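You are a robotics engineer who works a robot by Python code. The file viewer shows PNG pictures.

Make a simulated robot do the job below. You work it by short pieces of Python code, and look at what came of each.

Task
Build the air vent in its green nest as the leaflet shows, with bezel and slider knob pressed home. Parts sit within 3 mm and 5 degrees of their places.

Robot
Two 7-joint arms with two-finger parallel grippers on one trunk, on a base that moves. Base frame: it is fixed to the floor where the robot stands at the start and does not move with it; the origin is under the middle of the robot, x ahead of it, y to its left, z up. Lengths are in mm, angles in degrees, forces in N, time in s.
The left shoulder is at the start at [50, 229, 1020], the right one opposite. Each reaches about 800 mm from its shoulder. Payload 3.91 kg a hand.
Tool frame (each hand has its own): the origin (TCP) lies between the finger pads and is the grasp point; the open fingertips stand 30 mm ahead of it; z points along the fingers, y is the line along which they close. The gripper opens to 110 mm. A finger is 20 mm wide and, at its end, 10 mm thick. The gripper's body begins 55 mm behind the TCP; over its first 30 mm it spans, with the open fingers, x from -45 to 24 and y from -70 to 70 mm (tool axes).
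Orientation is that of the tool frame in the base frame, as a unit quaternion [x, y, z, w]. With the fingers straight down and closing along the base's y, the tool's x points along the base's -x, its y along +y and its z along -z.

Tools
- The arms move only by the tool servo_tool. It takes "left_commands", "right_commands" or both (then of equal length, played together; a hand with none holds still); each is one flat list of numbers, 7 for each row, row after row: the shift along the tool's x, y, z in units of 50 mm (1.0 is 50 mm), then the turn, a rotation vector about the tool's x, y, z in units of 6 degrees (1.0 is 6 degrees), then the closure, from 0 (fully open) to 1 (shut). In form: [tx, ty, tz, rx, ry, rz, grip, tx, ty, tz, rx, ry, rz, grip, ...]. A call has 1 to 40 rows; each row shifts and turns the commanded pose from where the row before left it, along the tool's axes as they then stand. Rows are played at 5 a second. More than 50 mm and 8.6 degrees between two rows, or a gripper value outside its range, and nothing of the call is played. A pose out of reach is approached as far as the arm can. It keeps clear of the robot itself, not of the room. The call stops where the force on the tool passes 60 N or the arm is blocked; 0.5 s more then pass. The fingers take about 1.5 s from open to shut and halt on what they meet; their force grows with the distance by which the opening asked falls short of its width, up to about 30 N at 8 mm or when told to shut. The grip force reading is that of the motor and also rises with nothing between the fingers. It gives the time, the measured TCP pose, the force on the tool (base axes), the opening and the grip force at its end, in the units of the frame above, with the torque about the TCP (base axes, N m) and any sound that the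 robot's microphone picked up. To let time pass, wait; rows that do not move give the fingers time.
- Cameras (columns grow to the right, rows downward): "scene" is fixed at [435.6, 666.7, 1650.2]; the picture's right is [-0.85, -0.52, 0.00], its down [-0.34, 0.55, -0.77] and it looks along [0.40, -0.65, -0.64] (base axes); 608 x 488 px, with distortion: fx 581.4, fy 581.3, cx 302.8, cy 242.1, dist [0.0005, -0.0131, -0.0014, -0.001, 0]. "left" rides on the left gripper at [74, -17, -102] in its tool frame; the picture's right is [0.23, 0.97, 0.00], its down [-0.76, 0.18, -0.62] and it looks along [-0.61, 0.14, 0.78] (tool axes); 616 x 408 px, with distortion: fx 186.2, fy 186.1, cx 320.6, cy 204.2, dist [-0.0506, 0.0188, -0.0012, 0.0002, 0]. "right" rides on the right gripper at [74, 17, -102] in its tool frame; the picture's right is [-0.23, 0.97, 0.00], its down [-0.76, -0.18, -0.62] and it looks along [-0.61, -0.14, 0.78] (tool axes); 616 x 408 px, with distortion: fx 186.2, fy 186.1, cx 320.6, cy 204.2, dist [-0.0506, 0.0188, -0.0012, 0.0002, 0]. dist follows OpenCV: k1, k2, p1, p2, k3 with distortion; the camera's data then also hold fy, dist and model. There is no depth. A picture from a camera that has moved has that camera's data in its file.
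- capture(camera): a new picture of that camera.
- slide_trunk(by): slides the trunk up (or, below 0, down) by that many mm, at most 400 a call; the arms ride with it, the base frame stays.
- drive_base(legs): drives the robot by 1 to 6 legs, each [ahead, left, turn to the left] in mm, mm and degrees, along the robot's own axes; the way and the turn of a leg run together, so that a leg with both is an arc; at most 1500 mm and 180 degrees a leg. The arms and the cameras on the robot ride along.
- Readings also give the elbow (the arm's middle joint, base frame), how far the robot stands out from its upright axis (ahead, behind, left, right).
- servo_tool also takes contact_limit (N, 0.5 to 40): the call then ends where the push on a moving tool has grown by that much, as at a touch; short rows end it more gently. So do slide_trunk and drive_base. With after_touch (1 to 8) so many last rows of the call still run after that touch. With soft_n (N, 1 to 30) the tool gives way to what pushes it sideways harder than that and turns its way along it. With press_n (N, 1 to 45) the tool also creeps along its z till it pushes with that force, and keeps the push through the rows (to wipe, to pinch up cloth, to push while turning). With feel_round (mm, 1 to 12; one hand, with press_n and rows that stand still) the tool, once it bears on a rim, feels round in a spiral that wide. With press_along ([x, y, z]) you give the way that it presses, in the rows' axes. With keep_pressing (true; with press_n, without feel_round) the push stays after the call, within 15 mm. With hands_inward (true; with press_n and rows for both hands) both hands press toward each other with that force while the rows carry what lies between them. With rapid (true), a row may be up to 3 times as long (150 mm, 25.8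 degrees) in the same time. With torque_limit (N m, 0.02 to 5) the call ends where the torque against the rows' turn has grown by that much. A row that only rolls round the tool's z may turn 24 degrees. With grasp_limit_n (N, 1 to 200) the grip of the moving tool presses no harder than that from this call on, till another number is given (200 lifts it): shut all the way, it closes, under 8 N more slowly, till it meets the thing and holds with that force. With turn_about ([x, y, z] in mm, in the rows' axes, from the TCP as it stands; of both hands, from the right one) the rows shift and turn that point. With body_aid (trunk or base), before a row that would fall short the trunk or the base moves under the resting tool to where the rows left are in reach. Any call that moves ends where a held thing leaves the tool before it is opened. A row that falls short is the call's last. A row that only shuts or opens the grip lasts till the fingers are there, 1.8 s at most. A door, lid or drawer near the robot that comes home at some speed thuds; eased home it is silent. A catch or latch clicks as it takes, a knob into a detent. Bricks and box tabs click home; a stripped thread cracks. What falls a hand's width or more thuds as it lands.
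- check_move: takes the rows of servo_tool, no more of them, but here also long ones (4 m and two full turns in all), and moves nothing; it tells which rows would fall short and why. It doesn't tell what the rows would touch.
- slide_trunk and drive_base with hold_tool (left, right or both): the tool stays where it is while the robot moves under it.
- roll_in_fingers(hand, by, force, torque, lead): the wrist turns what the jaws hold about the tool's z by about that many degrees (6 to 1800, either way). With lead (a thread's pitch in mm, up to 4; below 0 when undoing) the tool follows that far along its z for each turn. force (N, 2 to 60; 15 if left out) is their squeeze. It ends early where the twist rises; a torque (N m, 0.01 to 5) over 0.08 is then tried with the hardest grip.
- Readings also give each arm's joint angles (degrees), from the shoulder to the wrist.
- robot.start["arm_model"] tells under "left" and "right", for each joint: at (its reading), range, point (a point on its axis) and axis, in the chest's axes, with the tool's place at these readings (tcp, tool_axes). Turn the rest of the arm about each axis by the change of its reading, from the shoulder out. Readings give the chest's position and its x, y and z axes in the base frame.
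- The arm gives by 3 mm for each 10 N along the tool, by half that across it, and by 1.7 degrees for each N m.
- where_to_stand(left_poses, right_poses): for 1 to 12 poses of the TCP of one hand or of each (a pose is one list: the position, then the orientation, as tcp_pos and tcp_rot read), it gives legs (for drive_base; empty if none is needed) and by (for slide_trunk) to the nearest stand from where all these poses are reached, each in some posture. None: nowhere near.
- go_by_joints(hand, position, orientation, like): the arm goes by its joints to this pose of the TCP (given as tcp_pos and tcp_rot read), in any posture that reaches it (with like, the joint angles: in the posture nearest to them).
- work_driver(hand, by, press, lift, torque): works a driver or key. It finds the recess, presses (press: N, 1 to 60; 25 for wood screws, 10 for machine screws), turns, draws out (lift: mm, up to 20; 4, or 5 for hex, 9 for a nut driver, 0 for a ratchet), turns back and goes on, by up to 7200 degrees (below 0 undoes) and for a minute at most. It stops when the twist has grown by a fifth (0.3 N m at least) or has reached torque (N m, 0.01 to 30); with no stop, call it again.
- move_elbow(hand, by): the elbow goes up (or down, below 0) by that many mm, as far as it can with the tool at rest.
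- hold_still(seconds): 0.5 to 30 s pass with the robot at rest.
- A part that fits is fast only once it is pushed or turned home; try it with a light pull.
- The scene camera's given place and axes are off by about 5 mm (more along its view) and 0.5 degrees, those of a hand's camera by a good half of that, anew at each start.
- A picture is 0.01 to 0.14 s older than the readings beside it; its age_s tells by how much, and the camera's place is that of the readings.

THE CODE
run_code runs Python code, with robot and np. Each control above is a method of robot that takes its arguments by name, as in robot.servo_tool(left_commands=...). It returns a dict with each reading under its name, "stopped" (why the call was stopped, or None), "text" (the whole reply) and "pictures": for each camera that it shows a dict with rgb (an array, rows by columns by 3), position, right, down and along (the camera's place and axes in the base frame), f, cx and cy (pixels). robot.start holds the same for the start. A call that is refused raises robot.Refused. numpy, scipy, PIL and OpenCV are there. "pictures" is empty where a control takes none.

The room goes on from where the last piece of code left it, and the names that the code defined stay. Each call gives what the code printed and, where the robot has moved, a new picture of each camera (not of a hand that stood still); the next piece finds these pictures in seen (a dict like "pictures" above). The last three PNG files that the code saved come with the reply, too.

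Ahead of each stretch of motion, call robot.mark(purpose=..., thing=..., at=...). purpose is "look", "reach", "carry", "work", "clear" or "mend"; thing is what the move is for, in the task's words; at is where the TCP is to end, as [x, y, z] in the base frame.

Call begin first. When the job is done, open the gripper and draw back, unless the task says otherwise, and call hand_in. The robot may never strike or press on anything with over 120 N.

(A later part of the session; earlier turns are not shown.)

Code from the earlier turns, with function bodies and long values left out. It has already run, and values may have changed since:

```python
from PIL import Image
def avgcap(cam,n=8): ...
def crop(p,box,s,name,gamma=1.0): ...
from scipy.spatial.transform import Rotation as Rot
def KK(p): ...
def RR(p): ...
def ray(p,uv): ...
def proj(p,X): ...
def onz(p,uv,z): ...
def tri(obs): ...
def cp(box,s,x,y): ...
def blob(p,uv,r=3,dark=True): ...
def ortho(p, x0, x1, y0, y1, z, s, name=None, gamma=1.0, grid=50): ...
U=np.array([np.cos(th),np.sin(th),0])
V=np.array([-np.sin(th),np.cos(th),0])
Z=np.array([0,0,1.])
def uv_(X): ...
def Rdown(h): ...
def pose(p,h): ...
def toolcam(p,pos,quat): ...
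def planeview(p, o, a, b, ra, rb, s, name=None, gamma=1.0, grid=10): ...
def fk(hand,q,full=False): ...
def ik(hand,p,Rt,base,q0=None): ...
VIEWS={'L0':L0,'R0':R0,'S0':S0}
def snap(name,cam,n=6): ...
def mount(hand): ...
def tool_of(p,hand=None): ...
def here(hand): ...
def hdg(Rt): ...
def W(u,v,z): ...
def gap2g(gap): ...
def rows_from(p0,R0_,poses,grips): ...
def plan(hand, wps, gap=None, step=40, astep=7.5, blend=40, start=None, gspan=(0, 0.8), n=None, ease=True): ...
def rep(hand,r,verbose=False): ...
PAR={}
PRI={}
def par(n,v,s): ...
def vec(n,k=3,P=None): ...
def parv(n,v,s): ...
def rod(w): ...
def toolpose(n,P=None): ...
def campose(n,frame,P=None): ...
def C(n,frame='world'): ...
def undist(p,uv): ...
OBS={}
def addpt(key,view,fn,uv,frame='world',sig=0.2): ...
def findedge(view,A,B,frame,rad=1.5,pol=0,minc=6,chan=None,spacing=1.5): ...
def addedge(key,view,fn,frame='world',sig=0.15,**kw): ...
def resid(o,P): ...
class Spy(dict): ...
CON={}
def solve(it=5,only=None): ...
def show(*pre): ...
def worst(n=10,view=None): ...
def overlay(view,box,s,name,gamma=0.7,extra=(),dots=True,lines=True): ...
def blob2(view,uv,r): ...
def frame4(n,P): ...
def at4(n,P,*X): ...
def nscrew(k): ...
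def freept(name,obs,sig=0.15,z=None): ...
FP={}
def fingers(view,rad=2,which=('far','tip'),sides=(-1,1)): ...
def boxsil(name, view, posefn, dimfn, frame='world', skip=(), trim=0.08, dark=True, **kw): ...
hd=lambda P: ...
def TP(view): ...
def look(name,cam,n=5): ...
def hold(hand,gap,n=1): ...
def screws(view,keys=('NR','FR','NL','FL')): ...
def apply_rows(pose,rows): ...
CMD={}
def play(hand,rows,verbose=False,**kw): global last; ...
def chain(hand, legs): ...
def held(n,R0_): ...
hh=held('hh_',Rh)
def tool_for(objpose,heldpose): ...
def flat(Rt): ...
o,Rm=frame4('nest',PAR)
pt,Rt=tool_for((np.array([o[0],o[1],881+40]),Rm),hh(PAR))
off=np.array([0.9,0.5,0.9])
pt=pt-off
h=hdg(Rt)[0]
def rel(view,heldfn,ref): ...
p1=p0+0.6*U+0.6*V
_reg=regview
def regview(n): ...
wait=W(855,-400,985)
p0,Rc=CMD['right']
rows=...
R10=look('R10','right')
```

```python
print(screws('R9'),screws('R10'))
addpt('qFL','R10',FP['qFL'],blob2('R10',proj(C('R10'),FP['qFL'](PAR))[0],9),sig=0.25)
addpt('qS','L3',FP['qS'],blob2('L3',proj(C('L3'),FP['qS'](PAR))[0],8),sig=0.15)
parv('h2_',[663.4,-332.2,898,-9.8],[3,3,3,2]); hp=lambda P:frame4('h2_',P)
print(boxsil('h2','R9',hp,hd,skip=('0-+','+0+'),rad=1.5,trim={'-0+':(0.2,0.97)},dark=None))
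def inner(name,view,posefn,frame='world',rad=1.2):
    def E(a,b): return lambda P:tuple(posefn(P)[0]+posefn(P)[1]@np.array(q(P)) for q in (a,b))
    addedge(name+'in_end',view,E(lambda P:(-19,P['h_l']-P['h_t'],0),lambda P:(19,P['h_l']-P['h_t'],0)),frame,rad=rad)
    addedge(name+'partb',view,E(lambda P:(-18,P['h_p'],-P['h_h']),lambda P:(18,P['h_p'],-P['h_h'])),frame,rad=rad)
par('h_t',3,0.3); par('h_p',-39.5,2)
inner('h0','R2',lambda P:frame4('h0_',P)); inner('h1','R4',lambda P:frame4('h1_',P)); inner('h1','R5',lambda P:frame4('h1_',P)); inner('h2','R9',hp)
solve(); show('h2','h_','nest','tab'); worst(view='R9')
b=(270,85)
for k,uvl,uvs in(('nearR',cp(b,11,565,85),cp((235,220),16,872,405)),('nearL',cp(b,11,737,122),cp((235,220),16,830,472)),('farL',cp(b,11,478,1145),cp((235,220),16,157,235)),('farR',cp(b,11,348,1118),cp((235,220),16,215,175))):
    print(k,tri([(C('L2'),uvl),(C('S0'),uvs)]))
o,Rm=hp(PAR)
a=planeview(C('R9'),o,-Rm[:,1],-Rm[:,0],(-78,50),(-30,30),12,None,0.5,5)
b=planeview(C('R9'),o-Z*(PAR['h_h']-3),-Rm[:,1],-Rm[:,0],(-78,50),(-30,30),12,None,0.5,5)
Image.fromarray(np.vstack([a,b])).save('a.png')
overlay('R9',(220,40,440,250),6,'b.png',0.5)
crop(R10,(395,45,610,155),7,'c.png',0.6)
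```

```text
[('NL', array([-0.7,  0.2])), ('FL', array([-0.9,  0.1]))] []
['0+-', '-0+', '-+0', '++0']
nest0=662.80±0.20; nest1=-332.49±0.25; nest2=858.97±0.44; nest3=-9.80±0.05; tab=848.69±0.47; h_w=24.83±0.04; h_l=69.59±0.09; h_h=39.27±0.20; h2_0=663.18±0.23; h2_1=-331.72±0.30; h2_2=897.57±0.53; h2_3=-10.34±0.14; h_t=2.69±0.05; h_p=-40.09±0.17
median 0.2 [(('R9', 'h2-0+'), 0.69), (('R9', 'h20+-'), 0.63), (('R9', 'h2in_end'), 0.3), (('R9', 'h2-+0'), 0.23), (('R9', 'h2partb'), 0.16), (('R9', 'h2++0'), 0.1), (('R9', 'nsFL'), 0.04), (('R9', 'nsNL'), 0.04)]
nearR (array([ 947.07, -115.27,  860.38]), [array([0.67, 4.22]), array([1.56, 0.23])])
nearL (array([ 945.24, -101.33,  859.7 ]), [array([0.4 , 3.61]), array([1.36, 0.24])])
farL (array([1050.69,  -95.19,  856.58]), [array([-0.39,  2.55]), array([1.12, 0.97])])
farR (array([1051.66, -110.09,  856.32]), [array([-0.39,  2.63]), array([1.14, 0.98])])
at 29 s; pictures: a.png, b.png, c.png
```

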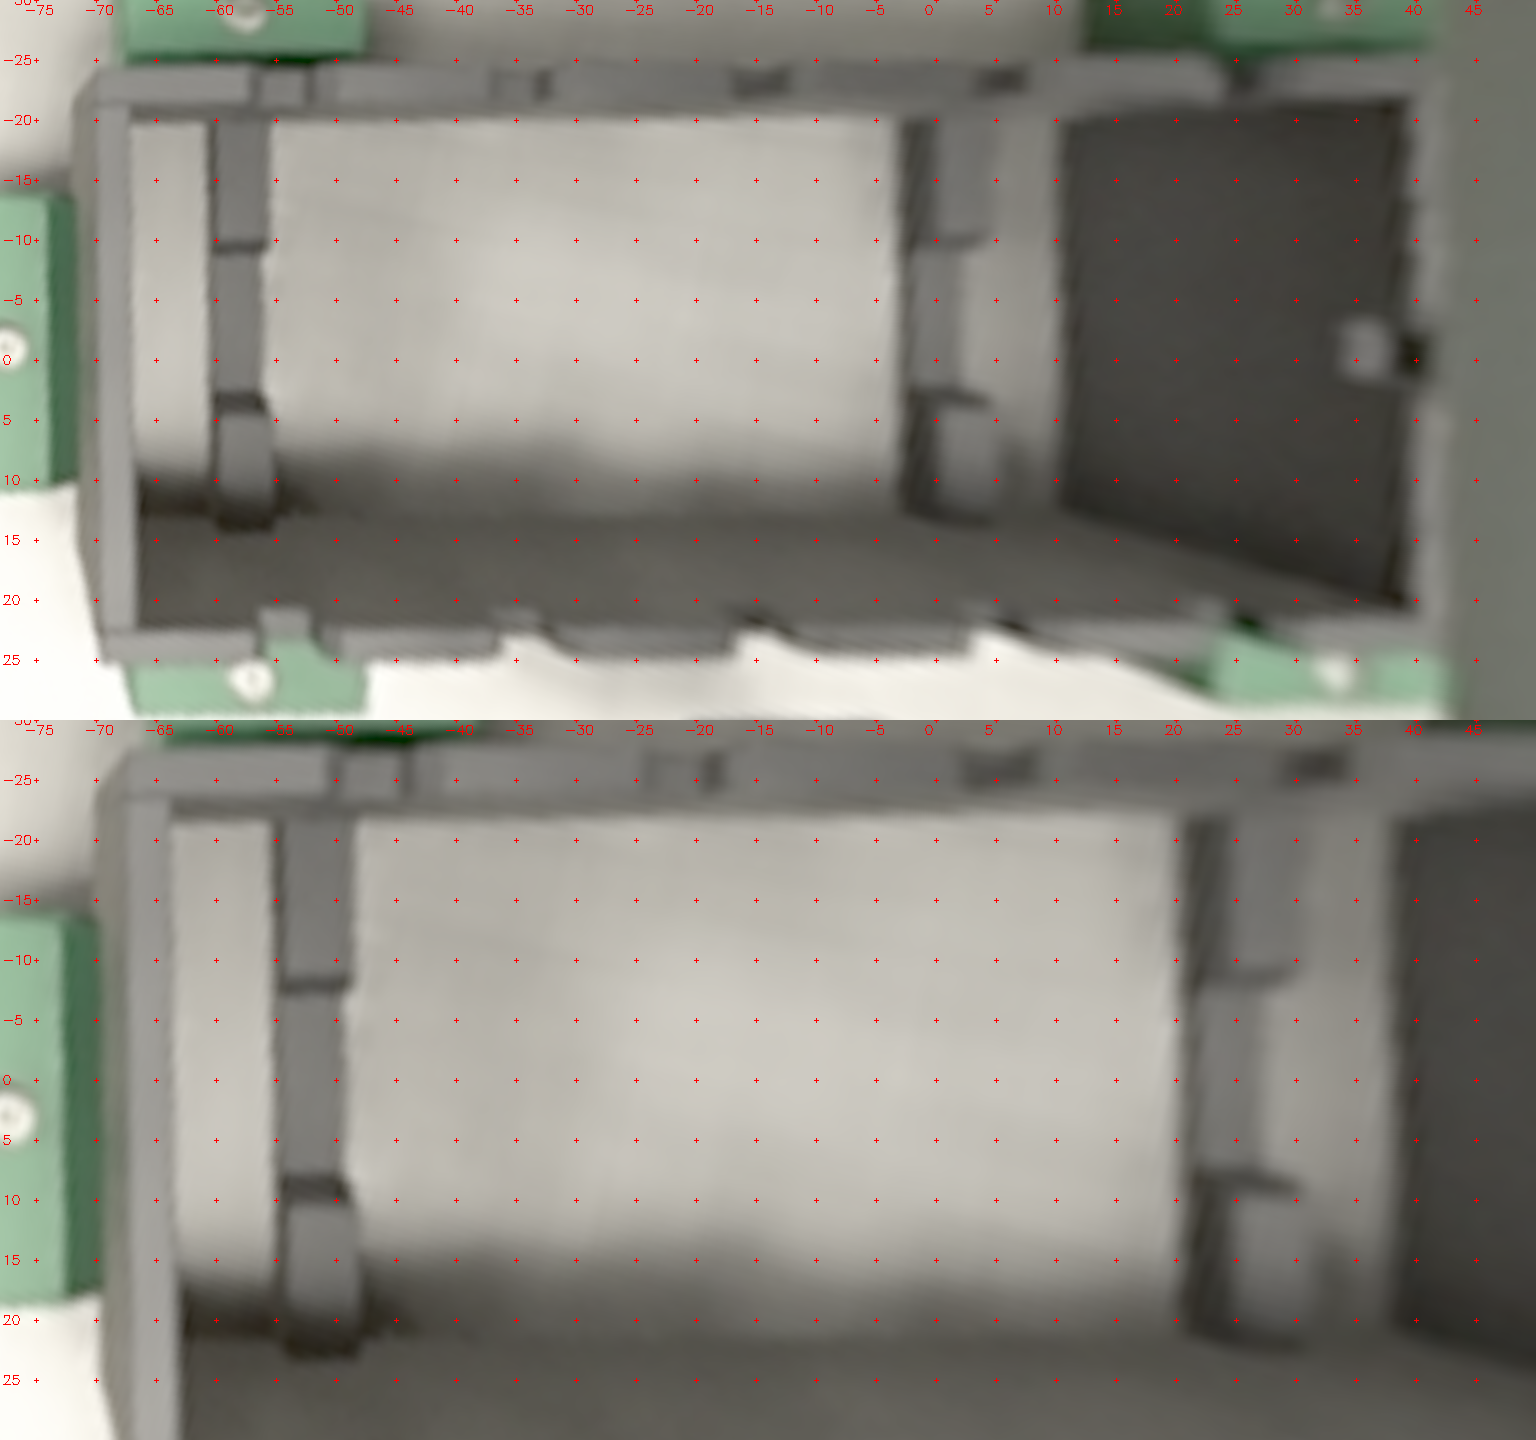

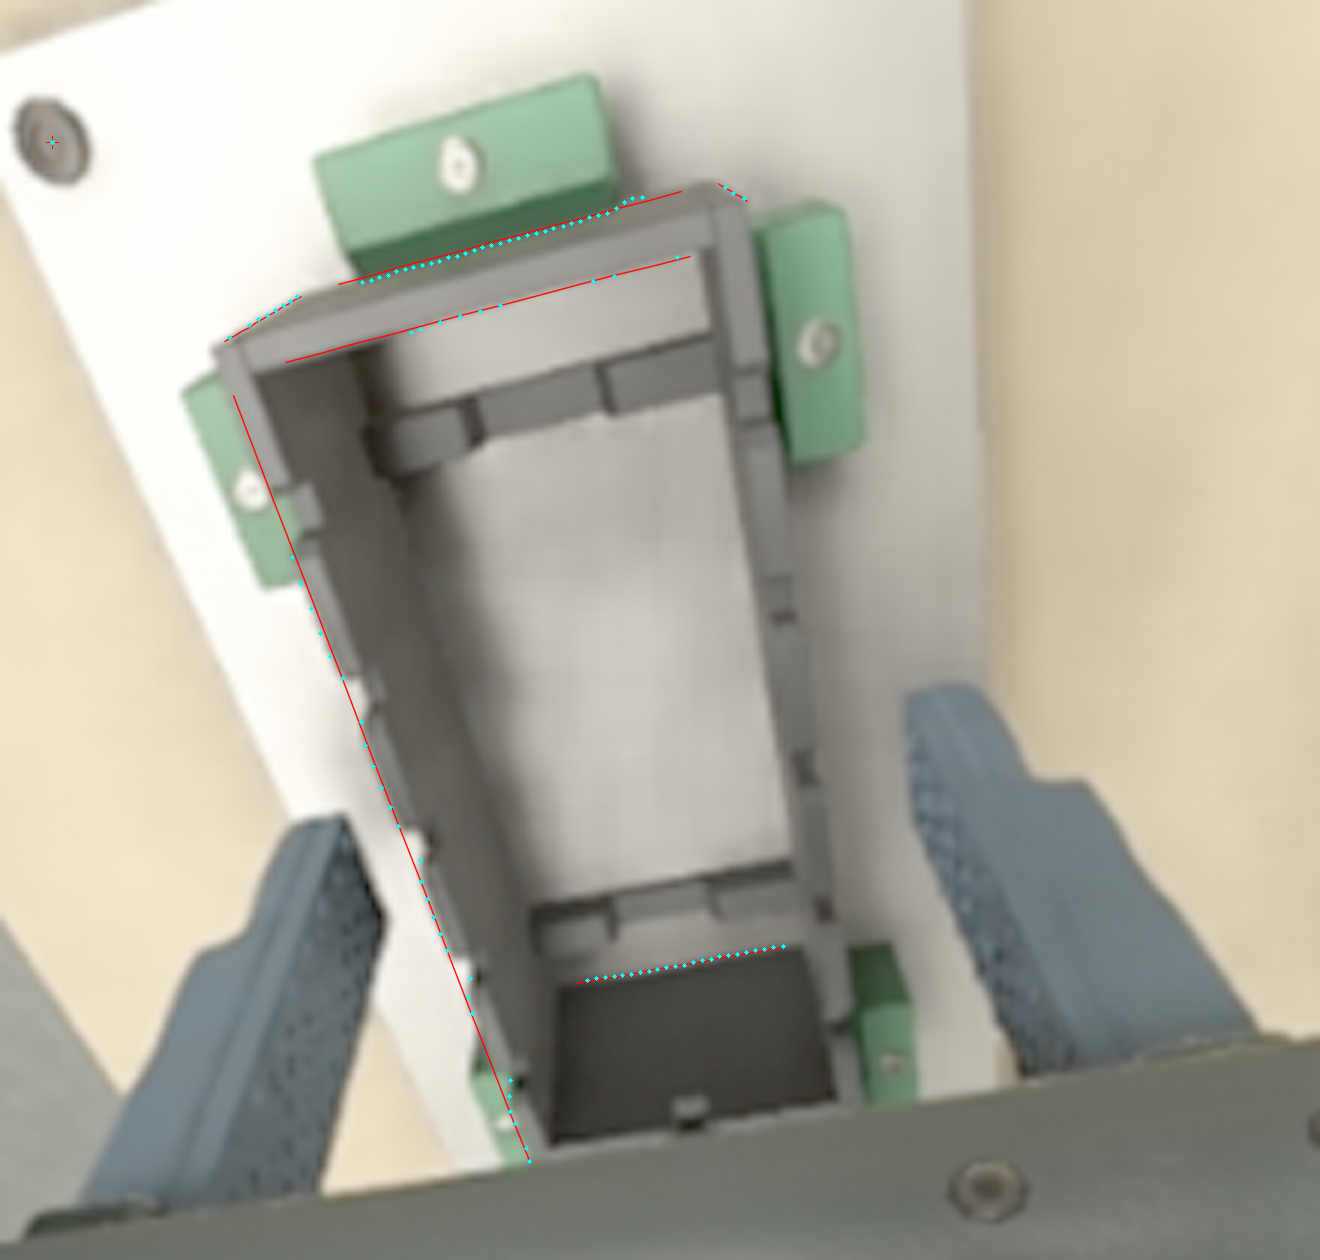

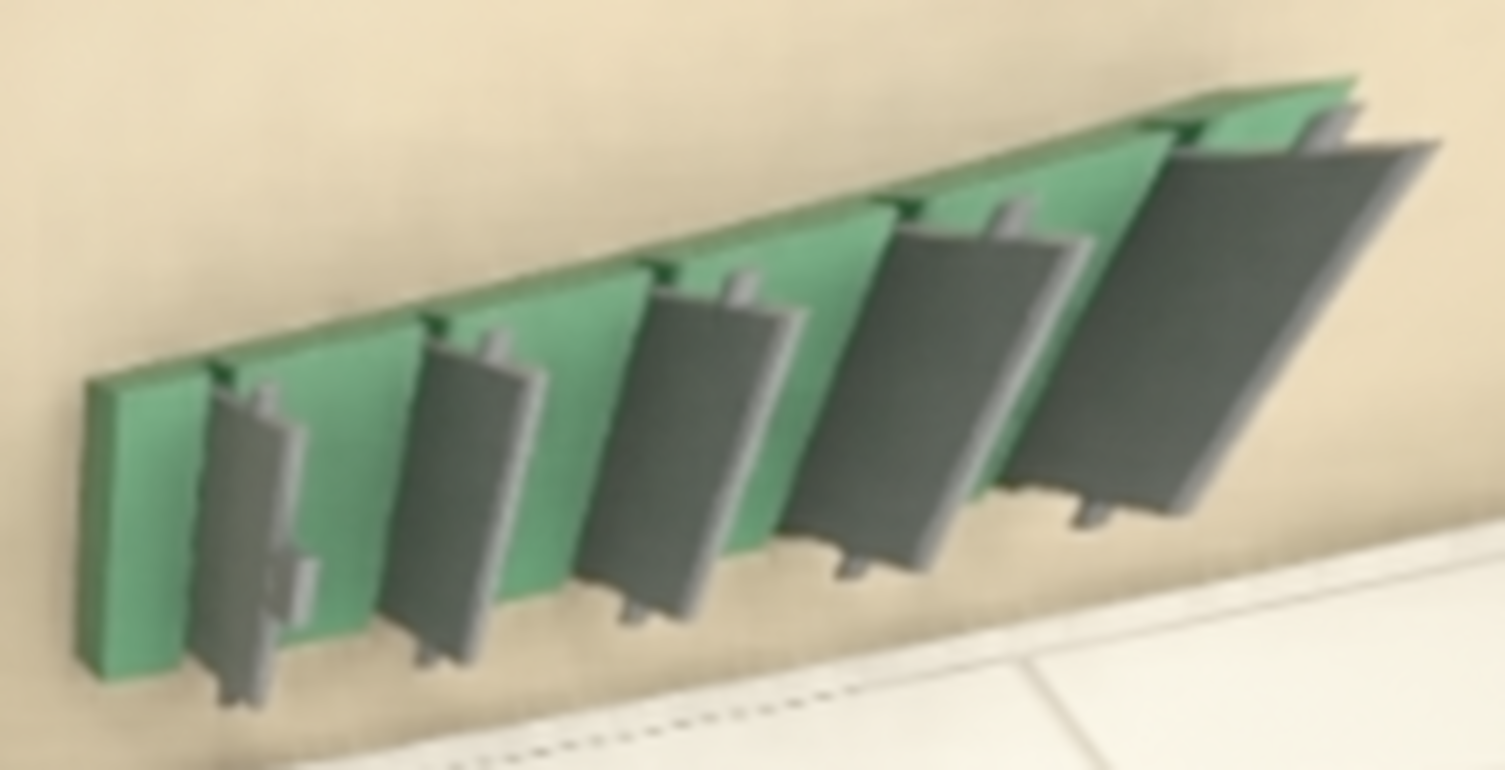

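```python
for k in [k for k in OBS if k[0]=='R9' and k[1].startswith('h2')]: OBS.pop(k)
def h2con(P):
    t,Rt=toolpose('R9',P); ht,hR=hh(P); o,Rm=hp(P); M=Rm.T@Rt@hR
    return np.r_[t+Rt@ht-o,np.degrees(np.arctan2(M[1,0],M[0,0]))]
CON['h2']=(h2con,0.1)
inner('hh','R6',hh,'tool'); inner('hh','R9',hh,'tool')
solve(); show('h2','hh','nest','mt','mr','qS'); worst()
b=(270,85)
bc=[onz(C('L2'),cp(b,11,*q),858.7) for q in((565,85),(737,122),(478,1145),(348,1118))]; print(np.array(bc))
ex=[(bc[i],bc[(i+1)%4]) for i in range(4)]+[(q,q-Z*10) for q in bc]
S4=look('S4','scene')
a=overlay('S0',(235,220,305,265),16,None,1,ex); b_=overlay('S4',(235,220,305,265),16,None,1,ex); Image.fromarray(np.vstack([a,b_])).save('a.png')
overlay('R1',(515,130,560,180),20,'b.png',1.5,ex)
overlay('L3',(270,85,380,200),11,'c.png',1,ex)
```

```text
mt_left0=-2.93±0.34; mt_left1=-0.76±0.14; mt_left2=2.74±0.35; mr_left0=-0.15±0.08; mr_left1=0.00±0.05; mr_left2=-0.01±0.05; mt_right0=3.42±0.33; mt_right1=-2.75±0.14; mt_right2=-4.49±0.35; mr_right0=0.05±0.06; mr_right1=0.05±0.05; mr_right2=-0.23±0.04; mt_scene0=-0.97±2.69; mt_scene1=3.15±1.08; mt_scene2=12.46±2.21; mr_scene0=-0.24±0.11; mr_scene1=0.07±0.10; mr_scene2=-0.08±0.08; nest0=662.79±0.20; nest1=-332.50±0.25; nest2=858.95±0.44; nest3=-9.81±0.05; qS0=893.08±0.44; qS1=57.33±0.52; qS2=858.17±30.00; hh_t0=-0.70±0.28; hh_t1=-0.07±0.08; hh_t2=8.37±0.41; hh_r0=-0.07±0.17; hh_r1=0.25±0.08; hh_r2=-0.19±0.09; h2_0=663.28±0.25; h2_1=-331.64±0.32; h2_2=897.92±0.52; h2_3=-9.89±0.14
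median 0.13 [(('R6', 'hhin_end'), 0.67), (('R6', 'hh+0+'), 0.57), (('R1', 'h0+0+'), 0.54), (('R7', 'hh+0+'), 0.49), (('S0', 'nsFL'), 0.48), (('R1', 'h00++'), 0.47), (('S0', 'nsFR'), 0.46), (('R9', 'hhin_end'), 0.4), (('L0', 'h0+0+'), 0.37), (('R2', 'h0in_end'), 0.36)]
[[ 944.27 -116.76  858.7 ]
 [ 942.73 -102.55  858.7 ]
 [1045.49  -96.06  858.7 ]
 [1046.19 -110.69  858.7 ]]
at 29 s; pictures: a.png, b.png, c.png
```

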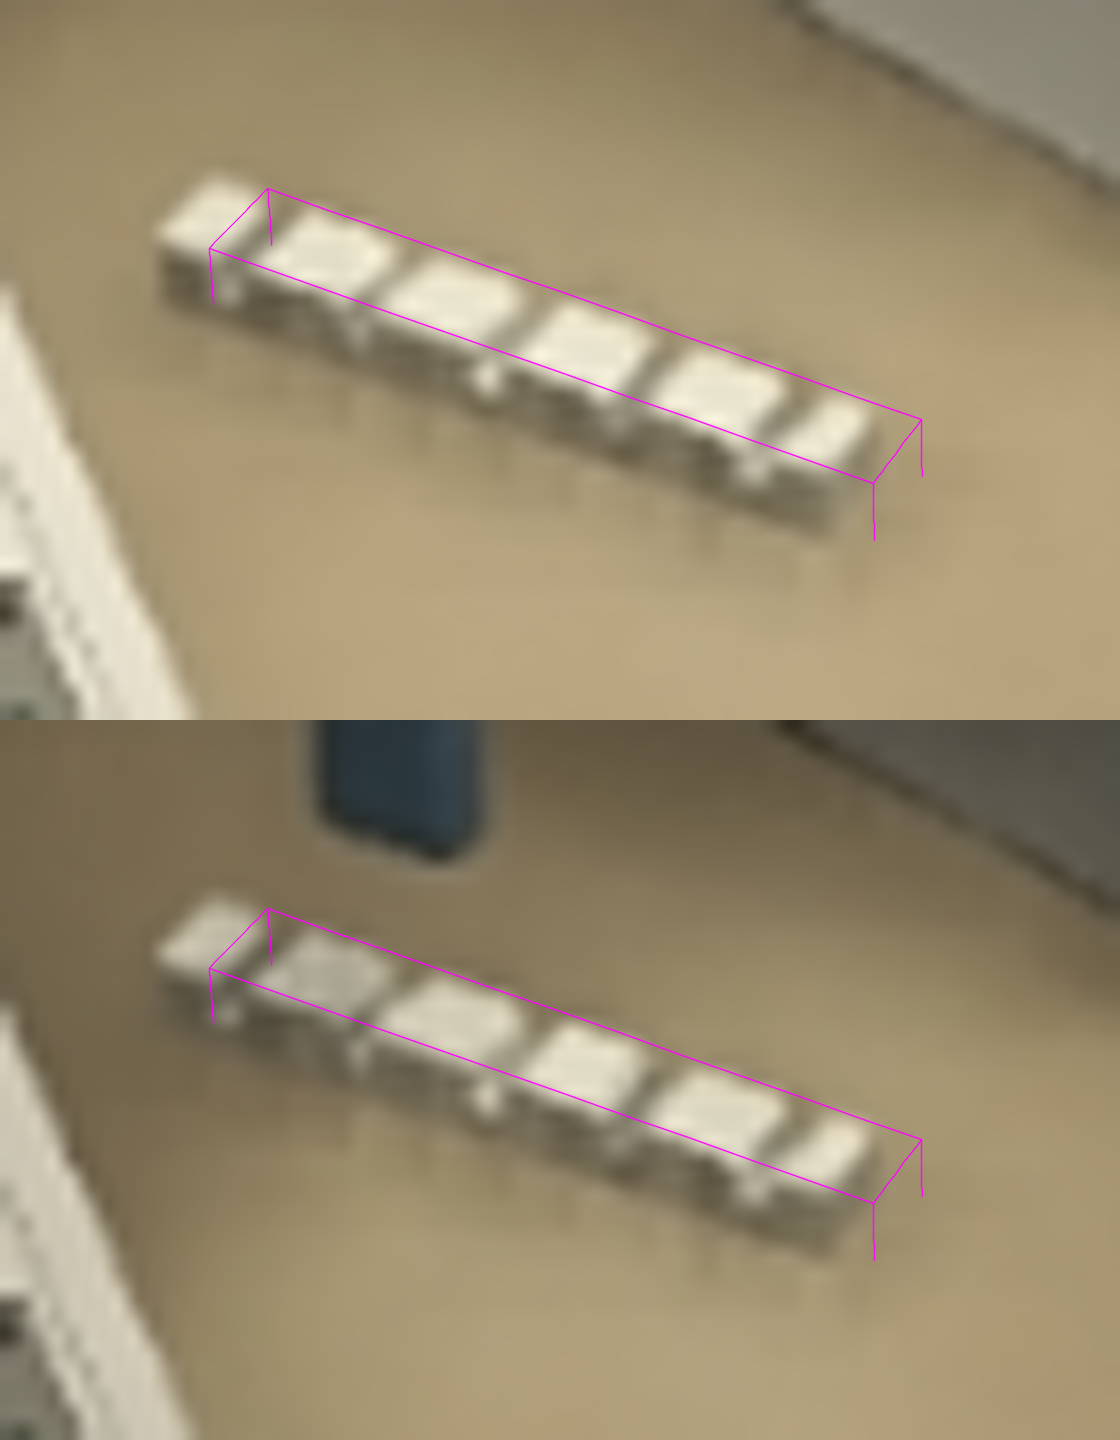

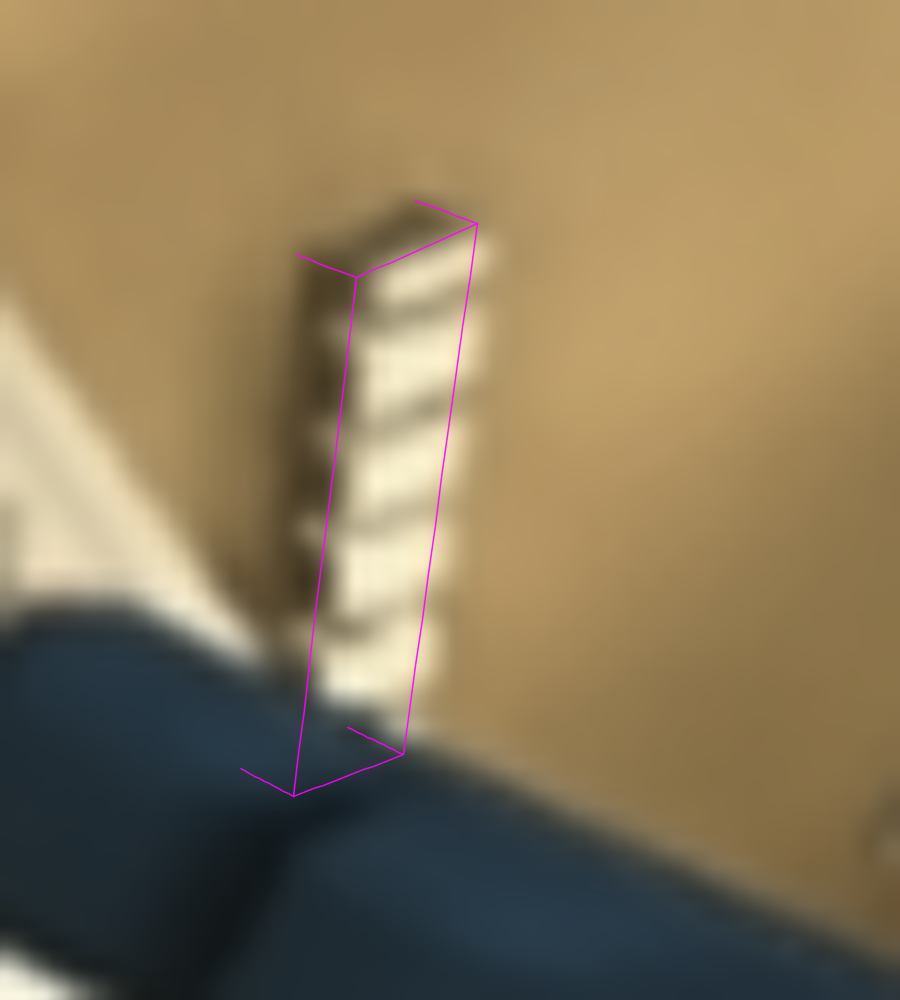

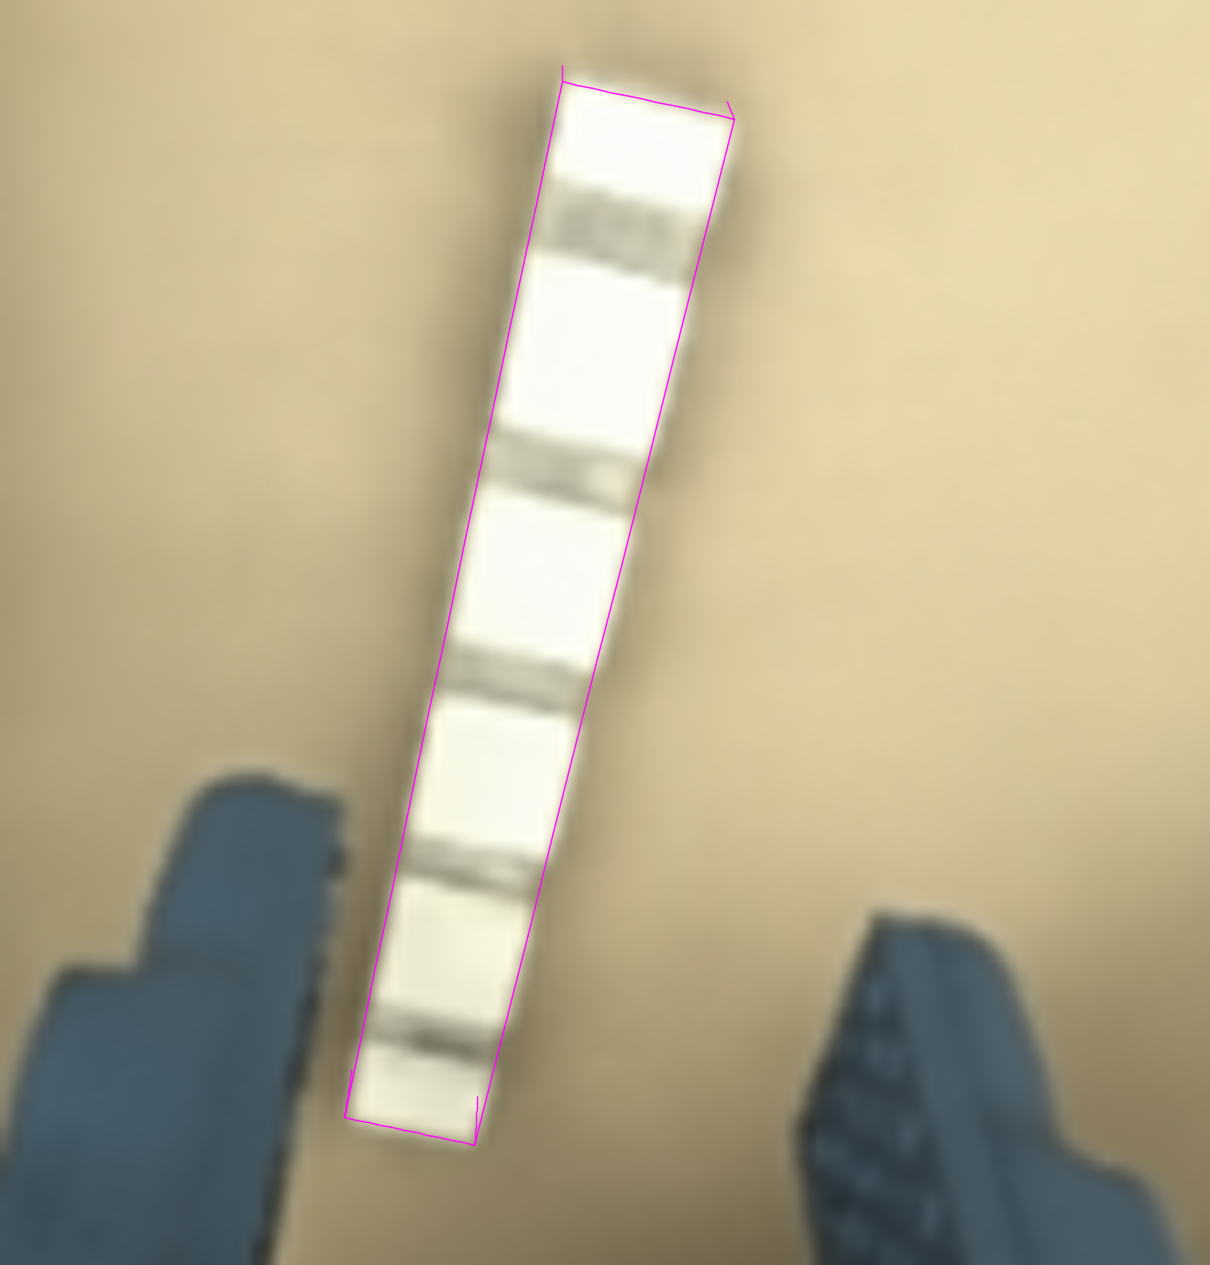

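```python
OBS.pop(('S0','qS'))
for v in('L2','L3','L1'): OBS.pop((v,'qS'))
parv('b0_',[994.7,-106.5,859,3.5-90],[5,5,3,3]); par('b_w',7,1); par('b_l',51,2); par('b_h',10,2)
CON['b0tab']=(lambda P:P['b0_2']-P['b_h']-P['tab'],0.05)
bd=lambda P:(P['b_w'],P['b_l'],P['b_h']); bp0=lambda P:frame4('b0_',P)
def LE(posefn,a,b):
    return lambda P:(lambda o,Rm:(o+Rm@np.array(a(P) if callable(a) else a,float),o+Rm@np.array(b(P) if callable(b) else b,float)))(*posefn(P))
def toprect(name,view,posefn,dimfn,frame='world',rad=1.5,dark=False,skip=(),span=(-0.95,0.95),**kw):
    for key,a,b in(('+0',(1,span[0]),(1,span[1])),('-0',(-1,span[0]),(-1,span[1])),('0+',(-.8,1),(.8,1)),('0-',(-.8,-1),(.8,-1))):
        if key in skip: continue
        fn=LE(posefn,lambda P,a=a:(a[0]*dimfn(P)[0],a[1]*dimfn(P)[1],0),lambda P,b=b:(b[0]*dimfn(P)[0],b[1]*dimfn(P)[1],0))
        e=proj(C(view,frame),list(fn(PAR))+[posefn(PAR)[0]]); d=e[1]-e[0]
        pol=np.sign(np.array([-d[1],d[0]])@(e[0]-e[2]))*({True:1,False:-1,None:0}[dark])
        addedge(name+key,view,fn,frame,rad=rad,pol=pol,**kw)
for v in('L2','L3'): toprect('b0',v,bp0,bd)
solve(); show('mt_s','mr_s','b')
for it in range(2):
    for v,sk in(('S0',()),('R1',('0+',)),('L2',()),('L3',())): toprect('b0',v,bp0,bd,skip=sk,span=(-0.95,0.3 if v=='R1' else 0.95),sig=0.3 if v in('S0','R1') else 0.15)
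    solve()
show('mt','mr','b','tab','nest','h2'); worst()
o,Rm=bp0(PAR)
a=planeview(C('L3'),o,Rm[:,1],Rm[:,0],(-60,60),(-15,15),13,None,1.2,5)
b=planeview(C('S0'),o,Rm[:,1],Rm[:,0],(-60,60),(-20,15),13,None,1.2,5)
c=planeview(C('S0'),o-Rm[:,0]*7,Rm[:,1],-Z,(-60,60),(-12,18),13,None,1.2,5)
Image.fromarray(np.vstack([a,b,c])).save('a.png')
planeview(C('L3','tool'),(9,0,0),(0,1,0),(0,0,1),(-45,45),(-45,40),14,'b.png',0.7,5)
```

```text
mt_scene0=2.13±2.91; mt_scene1=-3.80±1.48; mt_scene2=-2.35±2.95; mr_scene0=0.07±0.12; mr_scene1=0.22±0.11; mr_scene2=-0.10±0.11; b0_0=995.16±0.79; b0_1=-106.23±0.40; b0_2=858.88±1.64; b0_3=-86.57±0.12; b_w=7.13±0.08; b_l=51.32±0.45; b_h=10.18±1.61
mt_left0=-3.21±0.34; mt_left1=-0.79±0.14; mt_left2=2.75±0.34; mr_left0=-0.17±0.08; mr_left1=0.01±0.05; mr_left2=0.04±0.05; mt_right0=3.09±0.32; mt_right1=-2.68±0.13; mt_right2=-4.48±0.35; mr_right0=0.06±0.06; mr_right1=0.03±0.05; mr_right2=-0.23±0.04; mt_scene0=5.84±2.06; mt_scene1=-5.23±0.98; mt_scene2=-4.09±2.22; mr_scene0=0.01±0.10; mr_scene1=0.37±0.08; mr_scene2=-0.21±0.06; nest0=662.77±0.20; nest1=-332.82±0.24; nest2=859.11±0.44; nest3=-9.81±0.05; tab=848.68±0.47; h2_0=663.26±0.25; h2_1=-332.01±0.31; h2_2=897.91±0.51; h2_3=-9.89±0.14; b0_0=994.94±0.50; b0_1=-106.14±0.34; b0_2=859.65±0.68; b0_3=-86.57±0.12; b_w=7.11±0.05; b_l=51.13±0.18; b_h=10.97±0.56
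median 0.12 [(('R6', 'hhin_end'), 0.68), (('R6', 'hh+0+'), 0.57), (('R7', 'hh+0+'), 0.49), (('R1', 'h0+0+'), 0.49), (('R1', 'h00++'), 0.44), (('S0', 'nsFR'), 0.43), (('R9', 'hhin_end'), 0.38), (('R0', 'gs_a-1'), 0.37), (('R5', 'h1-0+'), 0.36), (('R2', 'h0in_end'), 0.35)]
at 29 s; pictures: a.png, b.png
```

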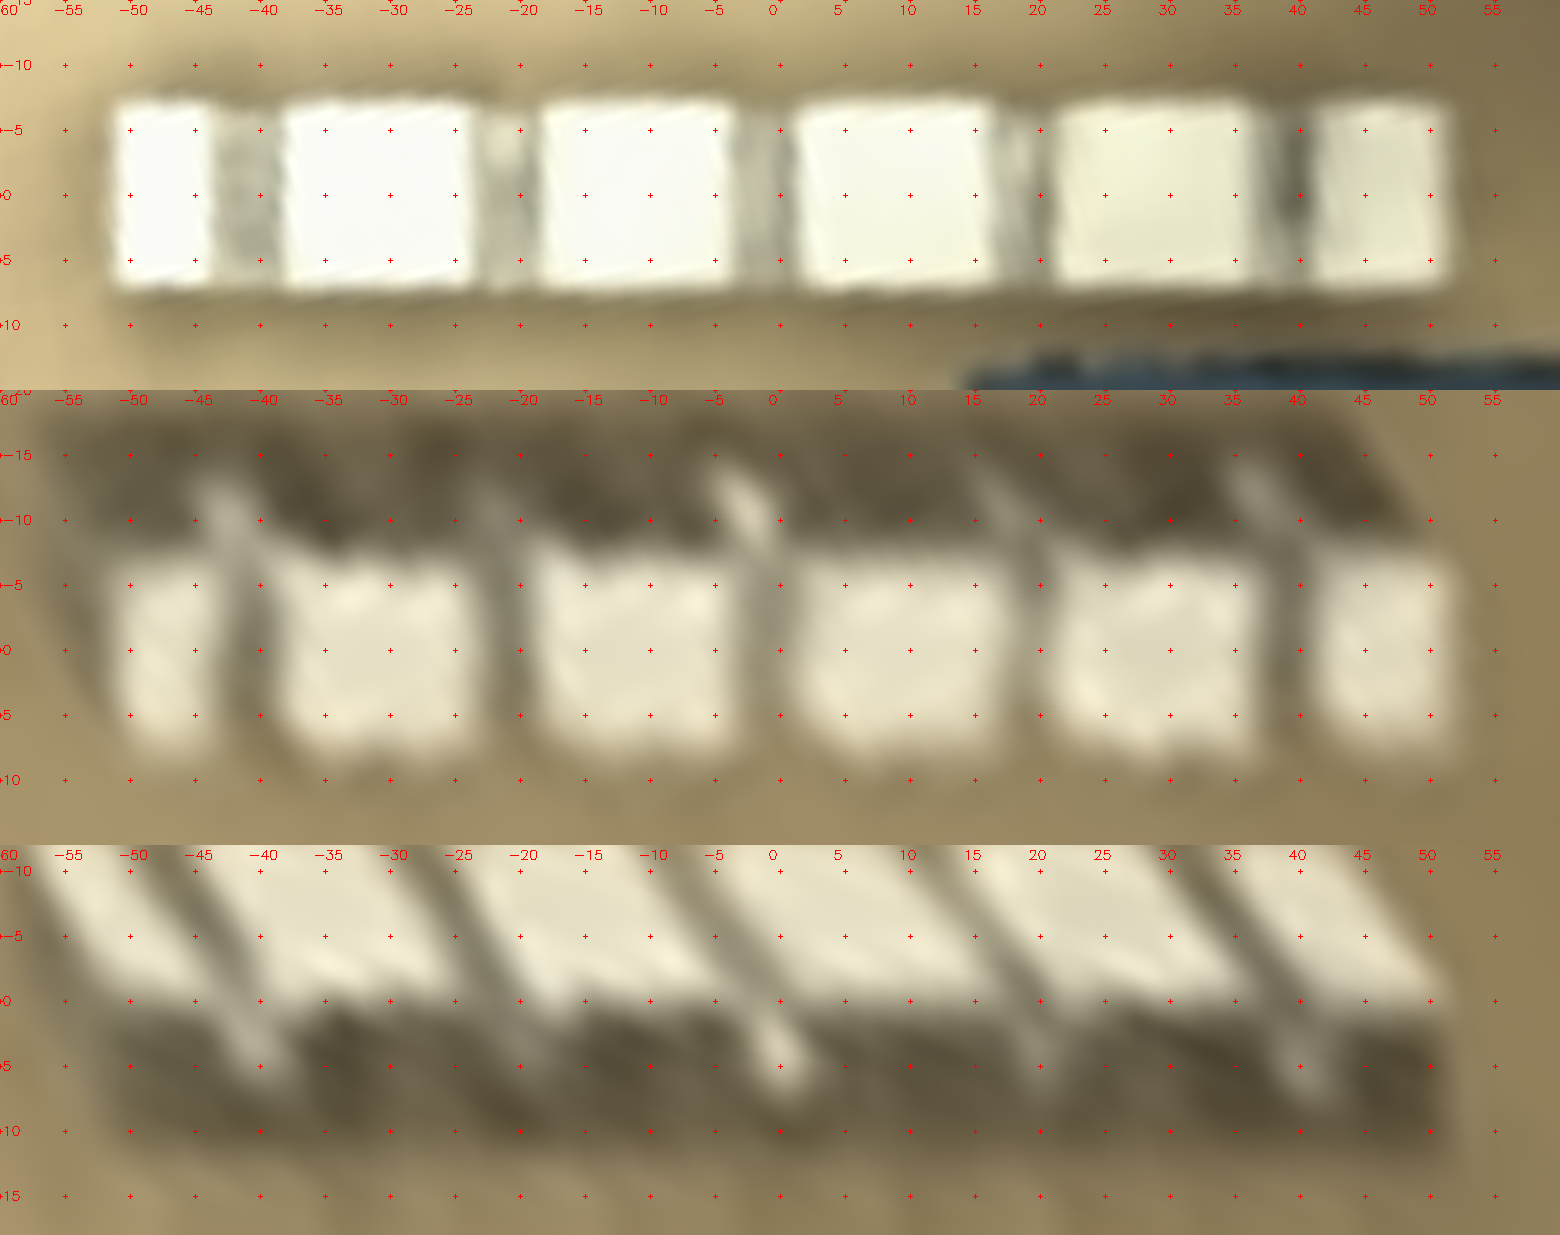

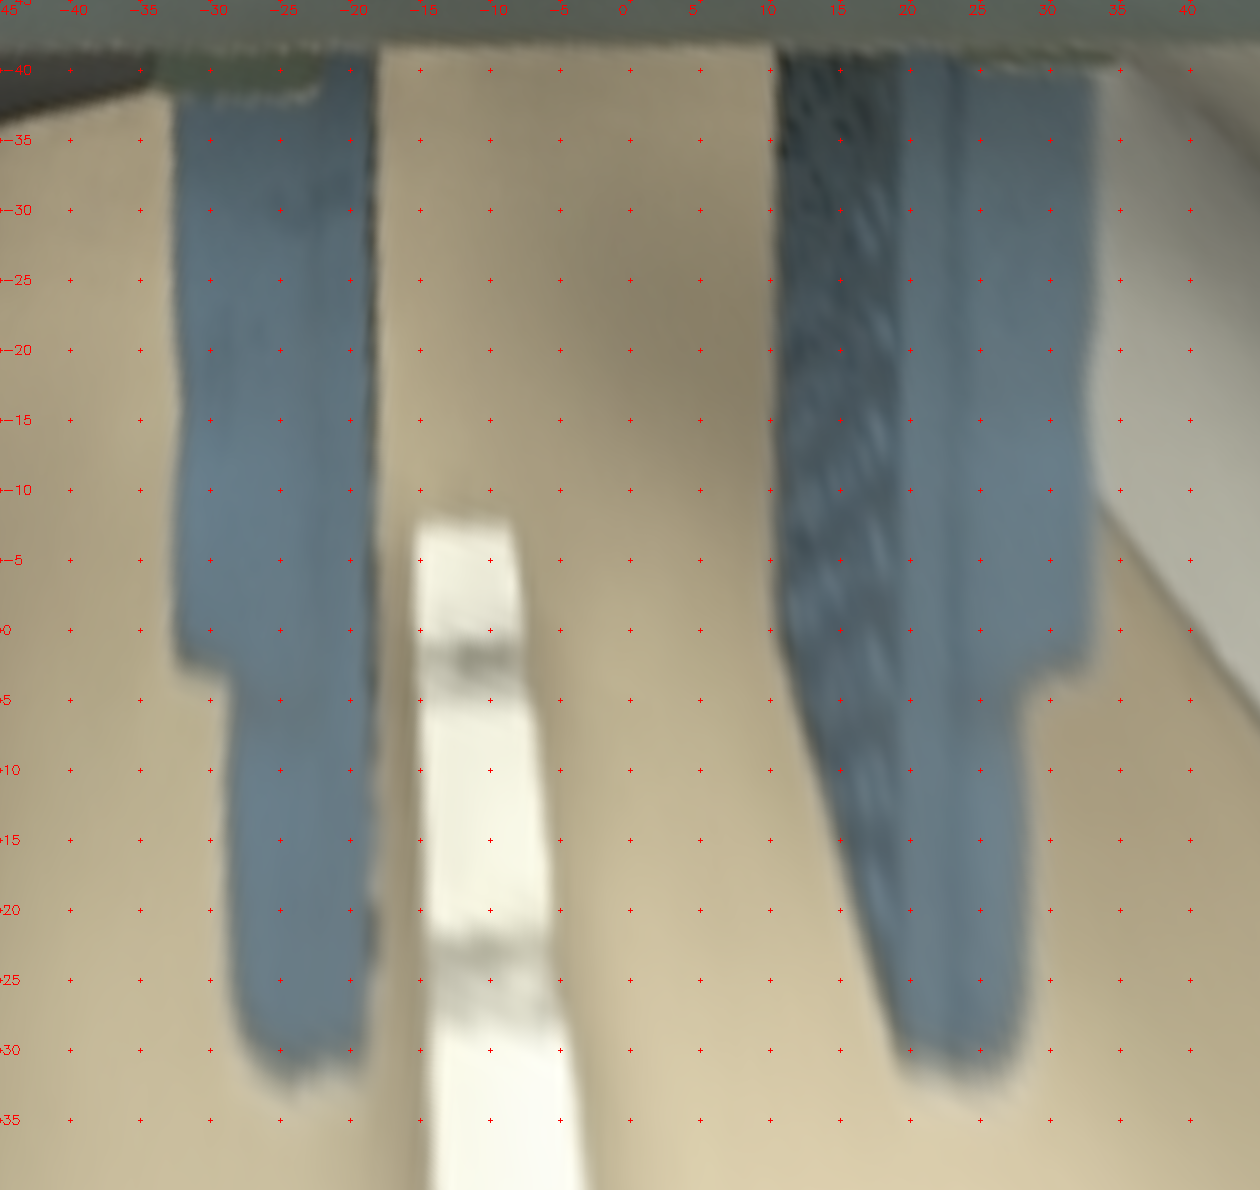

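```python
o,Rm=bp0(PAR); hb=PAR['b0_3']+90
gb=o+Z*26
oh,Rh_=hp(PAR); tb=oh+Rh_[:,1]*13.3+Z*4; ht=PAR['h2_3']-90
for hh_ in(ht,ht-1,ht-3,ht+3):
    rows=rows_from(*CMD['left'],[(gb,Rdown(hb)),(gb+Z*60,Rdown(hb)),(W(860,40,975),Rdown(-10)),(W(780,-80,975),Rdown(-55)),(tb+Z*60,Rdown(hh_)),(tb,Rdown(hh_))],[0.8]*6)
    print(hh_,robot.check_move(left_commands=rows)['text'])
base=np.array([330,-190.3,1119.6,-15.33])
for bs in(base,base+[0,0,0,-5],base+[0,0,0,-10],base+[0,0,-30,0]):
    for z in(0,60):
        q,e,el=ik('left',tb+Z*z,Rdown(ht),bs,[95,9,-101,104,-87,79,-170]); print(bs,q.round(1),round(e,2),el.round(0))
```

```text
-99.88749167779574 every row is in reach
-100.88749167779574 every row is in reach
-102.88749167779574 left hand would fall short: row 5, 6 (row 5: joint 7 at its end (1 is at the shoulder); short by 6.0 mm and 2.0 degrees; another posture of the arm reaches the last pose; with body_aid the robot looks for a place from which the rows are in reach)
-96.88749167779574 every row is in reach
[ 330.   -190.3  1119.6   -15.33] [  95.2    9.5 -100.1  104.2  -87.3   79.8 -170.6] 0.0 [ 744.  -33. 1144.]
[ 330.   -190.3  1119.6   -15.33] [ 100.    10.3  -93.9  104.1  -81.    85.6 -171.4] 0.0 [ 742.  -29. 1172.]
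[ 330.   -190.3  1119.6   -20.33] [  95.9   15.2 -101.   108.7  -87.6   79.3 -166.9] 0.0 [ 762.  -40. 1147.]
[ 330.   -190.3  1119.6   -20.33] [ 100.8   16.   -94.8  108.6  -80.7   85.  -167.9] 0.0 [ 759.  -34. 1175.]
[ 330.   -190.3  1119.6   -25.33] [  96.5   21.1 -101.8  113.2  -88.1   78.9 -163.3] 0.0 [ 780.  -47. 1149.]
[ 330.   -190.3  1119.6   -25.33] [ 101.6   21.9  -95.7  113.1  -80.6   84.6 -164.4] 0.0 [ 776.  -41. 1177.]
[ 330.   -190.3  1089.6   -15.33] [  97.6   10.   -96.9  104.4  -84.1   82.7 -171. ] 0.0 [ 743.  -31. 1128.]
[ 330.   -190.3  1089.6   -15.33] [ 102.4   10.4  -90.9  103.2  -77.8   88.5 -172. ] 0.0 [ 739.  -27. 1155.]
at 29 s; pictures: scene
```

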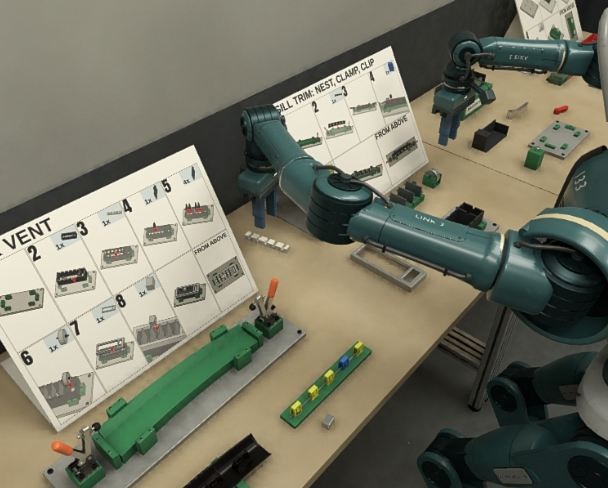

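```python
offL=TP('L3')[0]-CMD['left'][0]; print(offL,hdg(TP('L3')[1]))
gb=o+Z*26-offL*0.7
robot.mark(purpose='reach',thing='link bar',at=list(map(float,gb)))
r=play('left',chain('left',[([(gb+Z*14,hb+0.2)],dict(step=14,ease=False)),([(gb,hb+0.2)],dict(step=6))]))
L4=look('L4','left')
def notches(name,view,posefn,frame='world',ks=range(5),rad=1.2):
    for k in ks:
        for s in(-1,1):
            y=lambda P,k=k,s=s:P['b_c']+(k-2)*P['pitch']+s*P['b_n']
            fn=LE(posefn,lambda P,y=y:(-5,y(P),0),lambda P,y=y:(5,y(P),0))
            A,B=fn(PAR); e=proj(C(view,frame),[A,B,A+posefn(PAR)[1][:,1]*s]); d=e[1]-e[0]
            addedge(f'{name}n{k}{s}',view,fn,frame,rad=rad,pol=np.sign(np.array([-d[1],d[0]])@(e[2]-e[0])),sig=0.25)
par('b_c',-1,1); par('pitch',20,0.1); par('b_n',2.7,1)
notches('b0','L3',bp0); fingers('L4',1.5)
for rad in(2.5,1.2):
    toprect('b0','L4',bp0,bd,rad=rad,span=(-0.95,0.6)); solve()
notches('b0','L4',bp0); solve()
show('b','pitch','tab'); worst(view='L4')
t,Rt=toolpose('L4'); o,Rm=bp0(PAR); print('bar top centre in tool',Rt.T@(o-t),t,hdg(TP('L4')[1]))
overlay('L4',(250,85,400,235),8,'a.png',1)
planeview(C('L4'),o,Rm[:,1],Rm[:,0],(-60,60),(-15,15),13,'b.png',1.2,5)
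```

```text
[ 1.22  0.08 -1.64] [ 3.77  0.23 -0.01]
left t 31.3 camtool [ 995.6  -106.76  886.55] uvz [999.36  62.51 886.55] hdg [3.33 0.28 0.05] | tcp [994.7, -107.0, 886.2] F [0.2, -1.4, 0.2] M [0.02, -0.01, -0.01] gap 36.4 0.2 q [91.2, 25.9, -103.9, 48.4, -80.1, 81.0, -139.9] chestz 1119.9 STOP None ["left joints allow a turn about the tool's z of: [30.0, -310.0]"]
   cmd [ 994.09 -106.2   886.8 ] [3.63 0.   0.  ]
tab=848.90±0.45; b0_0=995.25±0.43; b0_1=-106.17±0.28; b0_2=859.84±0.58; b0_3=-86.55±0.10; b_w=7.12±0.04; b_l=51.22±0.15; b_h=10.94±0.49; b_c=-1.34±0.06; pitch=19.94±0.06; b_n=2.62±0.03
median 0.27 [(('L4', 'b0n4-1'), 0.57), (('L4', 'b0n0-1'), 0.54), (('L4', 'b0n41'), 0.54), (('L4', 'b0n31'), 0.41), (('L4', 'b0n3-1'), 0.37), (('L4', 'b0n01'), 0.36), (('L4', 'b0n2-1'), 0.35), (('L4', 'b0+0'), 0.27), (('L4', 'ffar1'), 0.26), (('L4', 'b0n21'), 0.23)]
bar top centre in tool [-0.57  0.6  26.17] [ 994.86 -106.8   886.  ] [3.32 0.29 0.04]
at 31 s; pictures: scene, left, a.png, b.png
```

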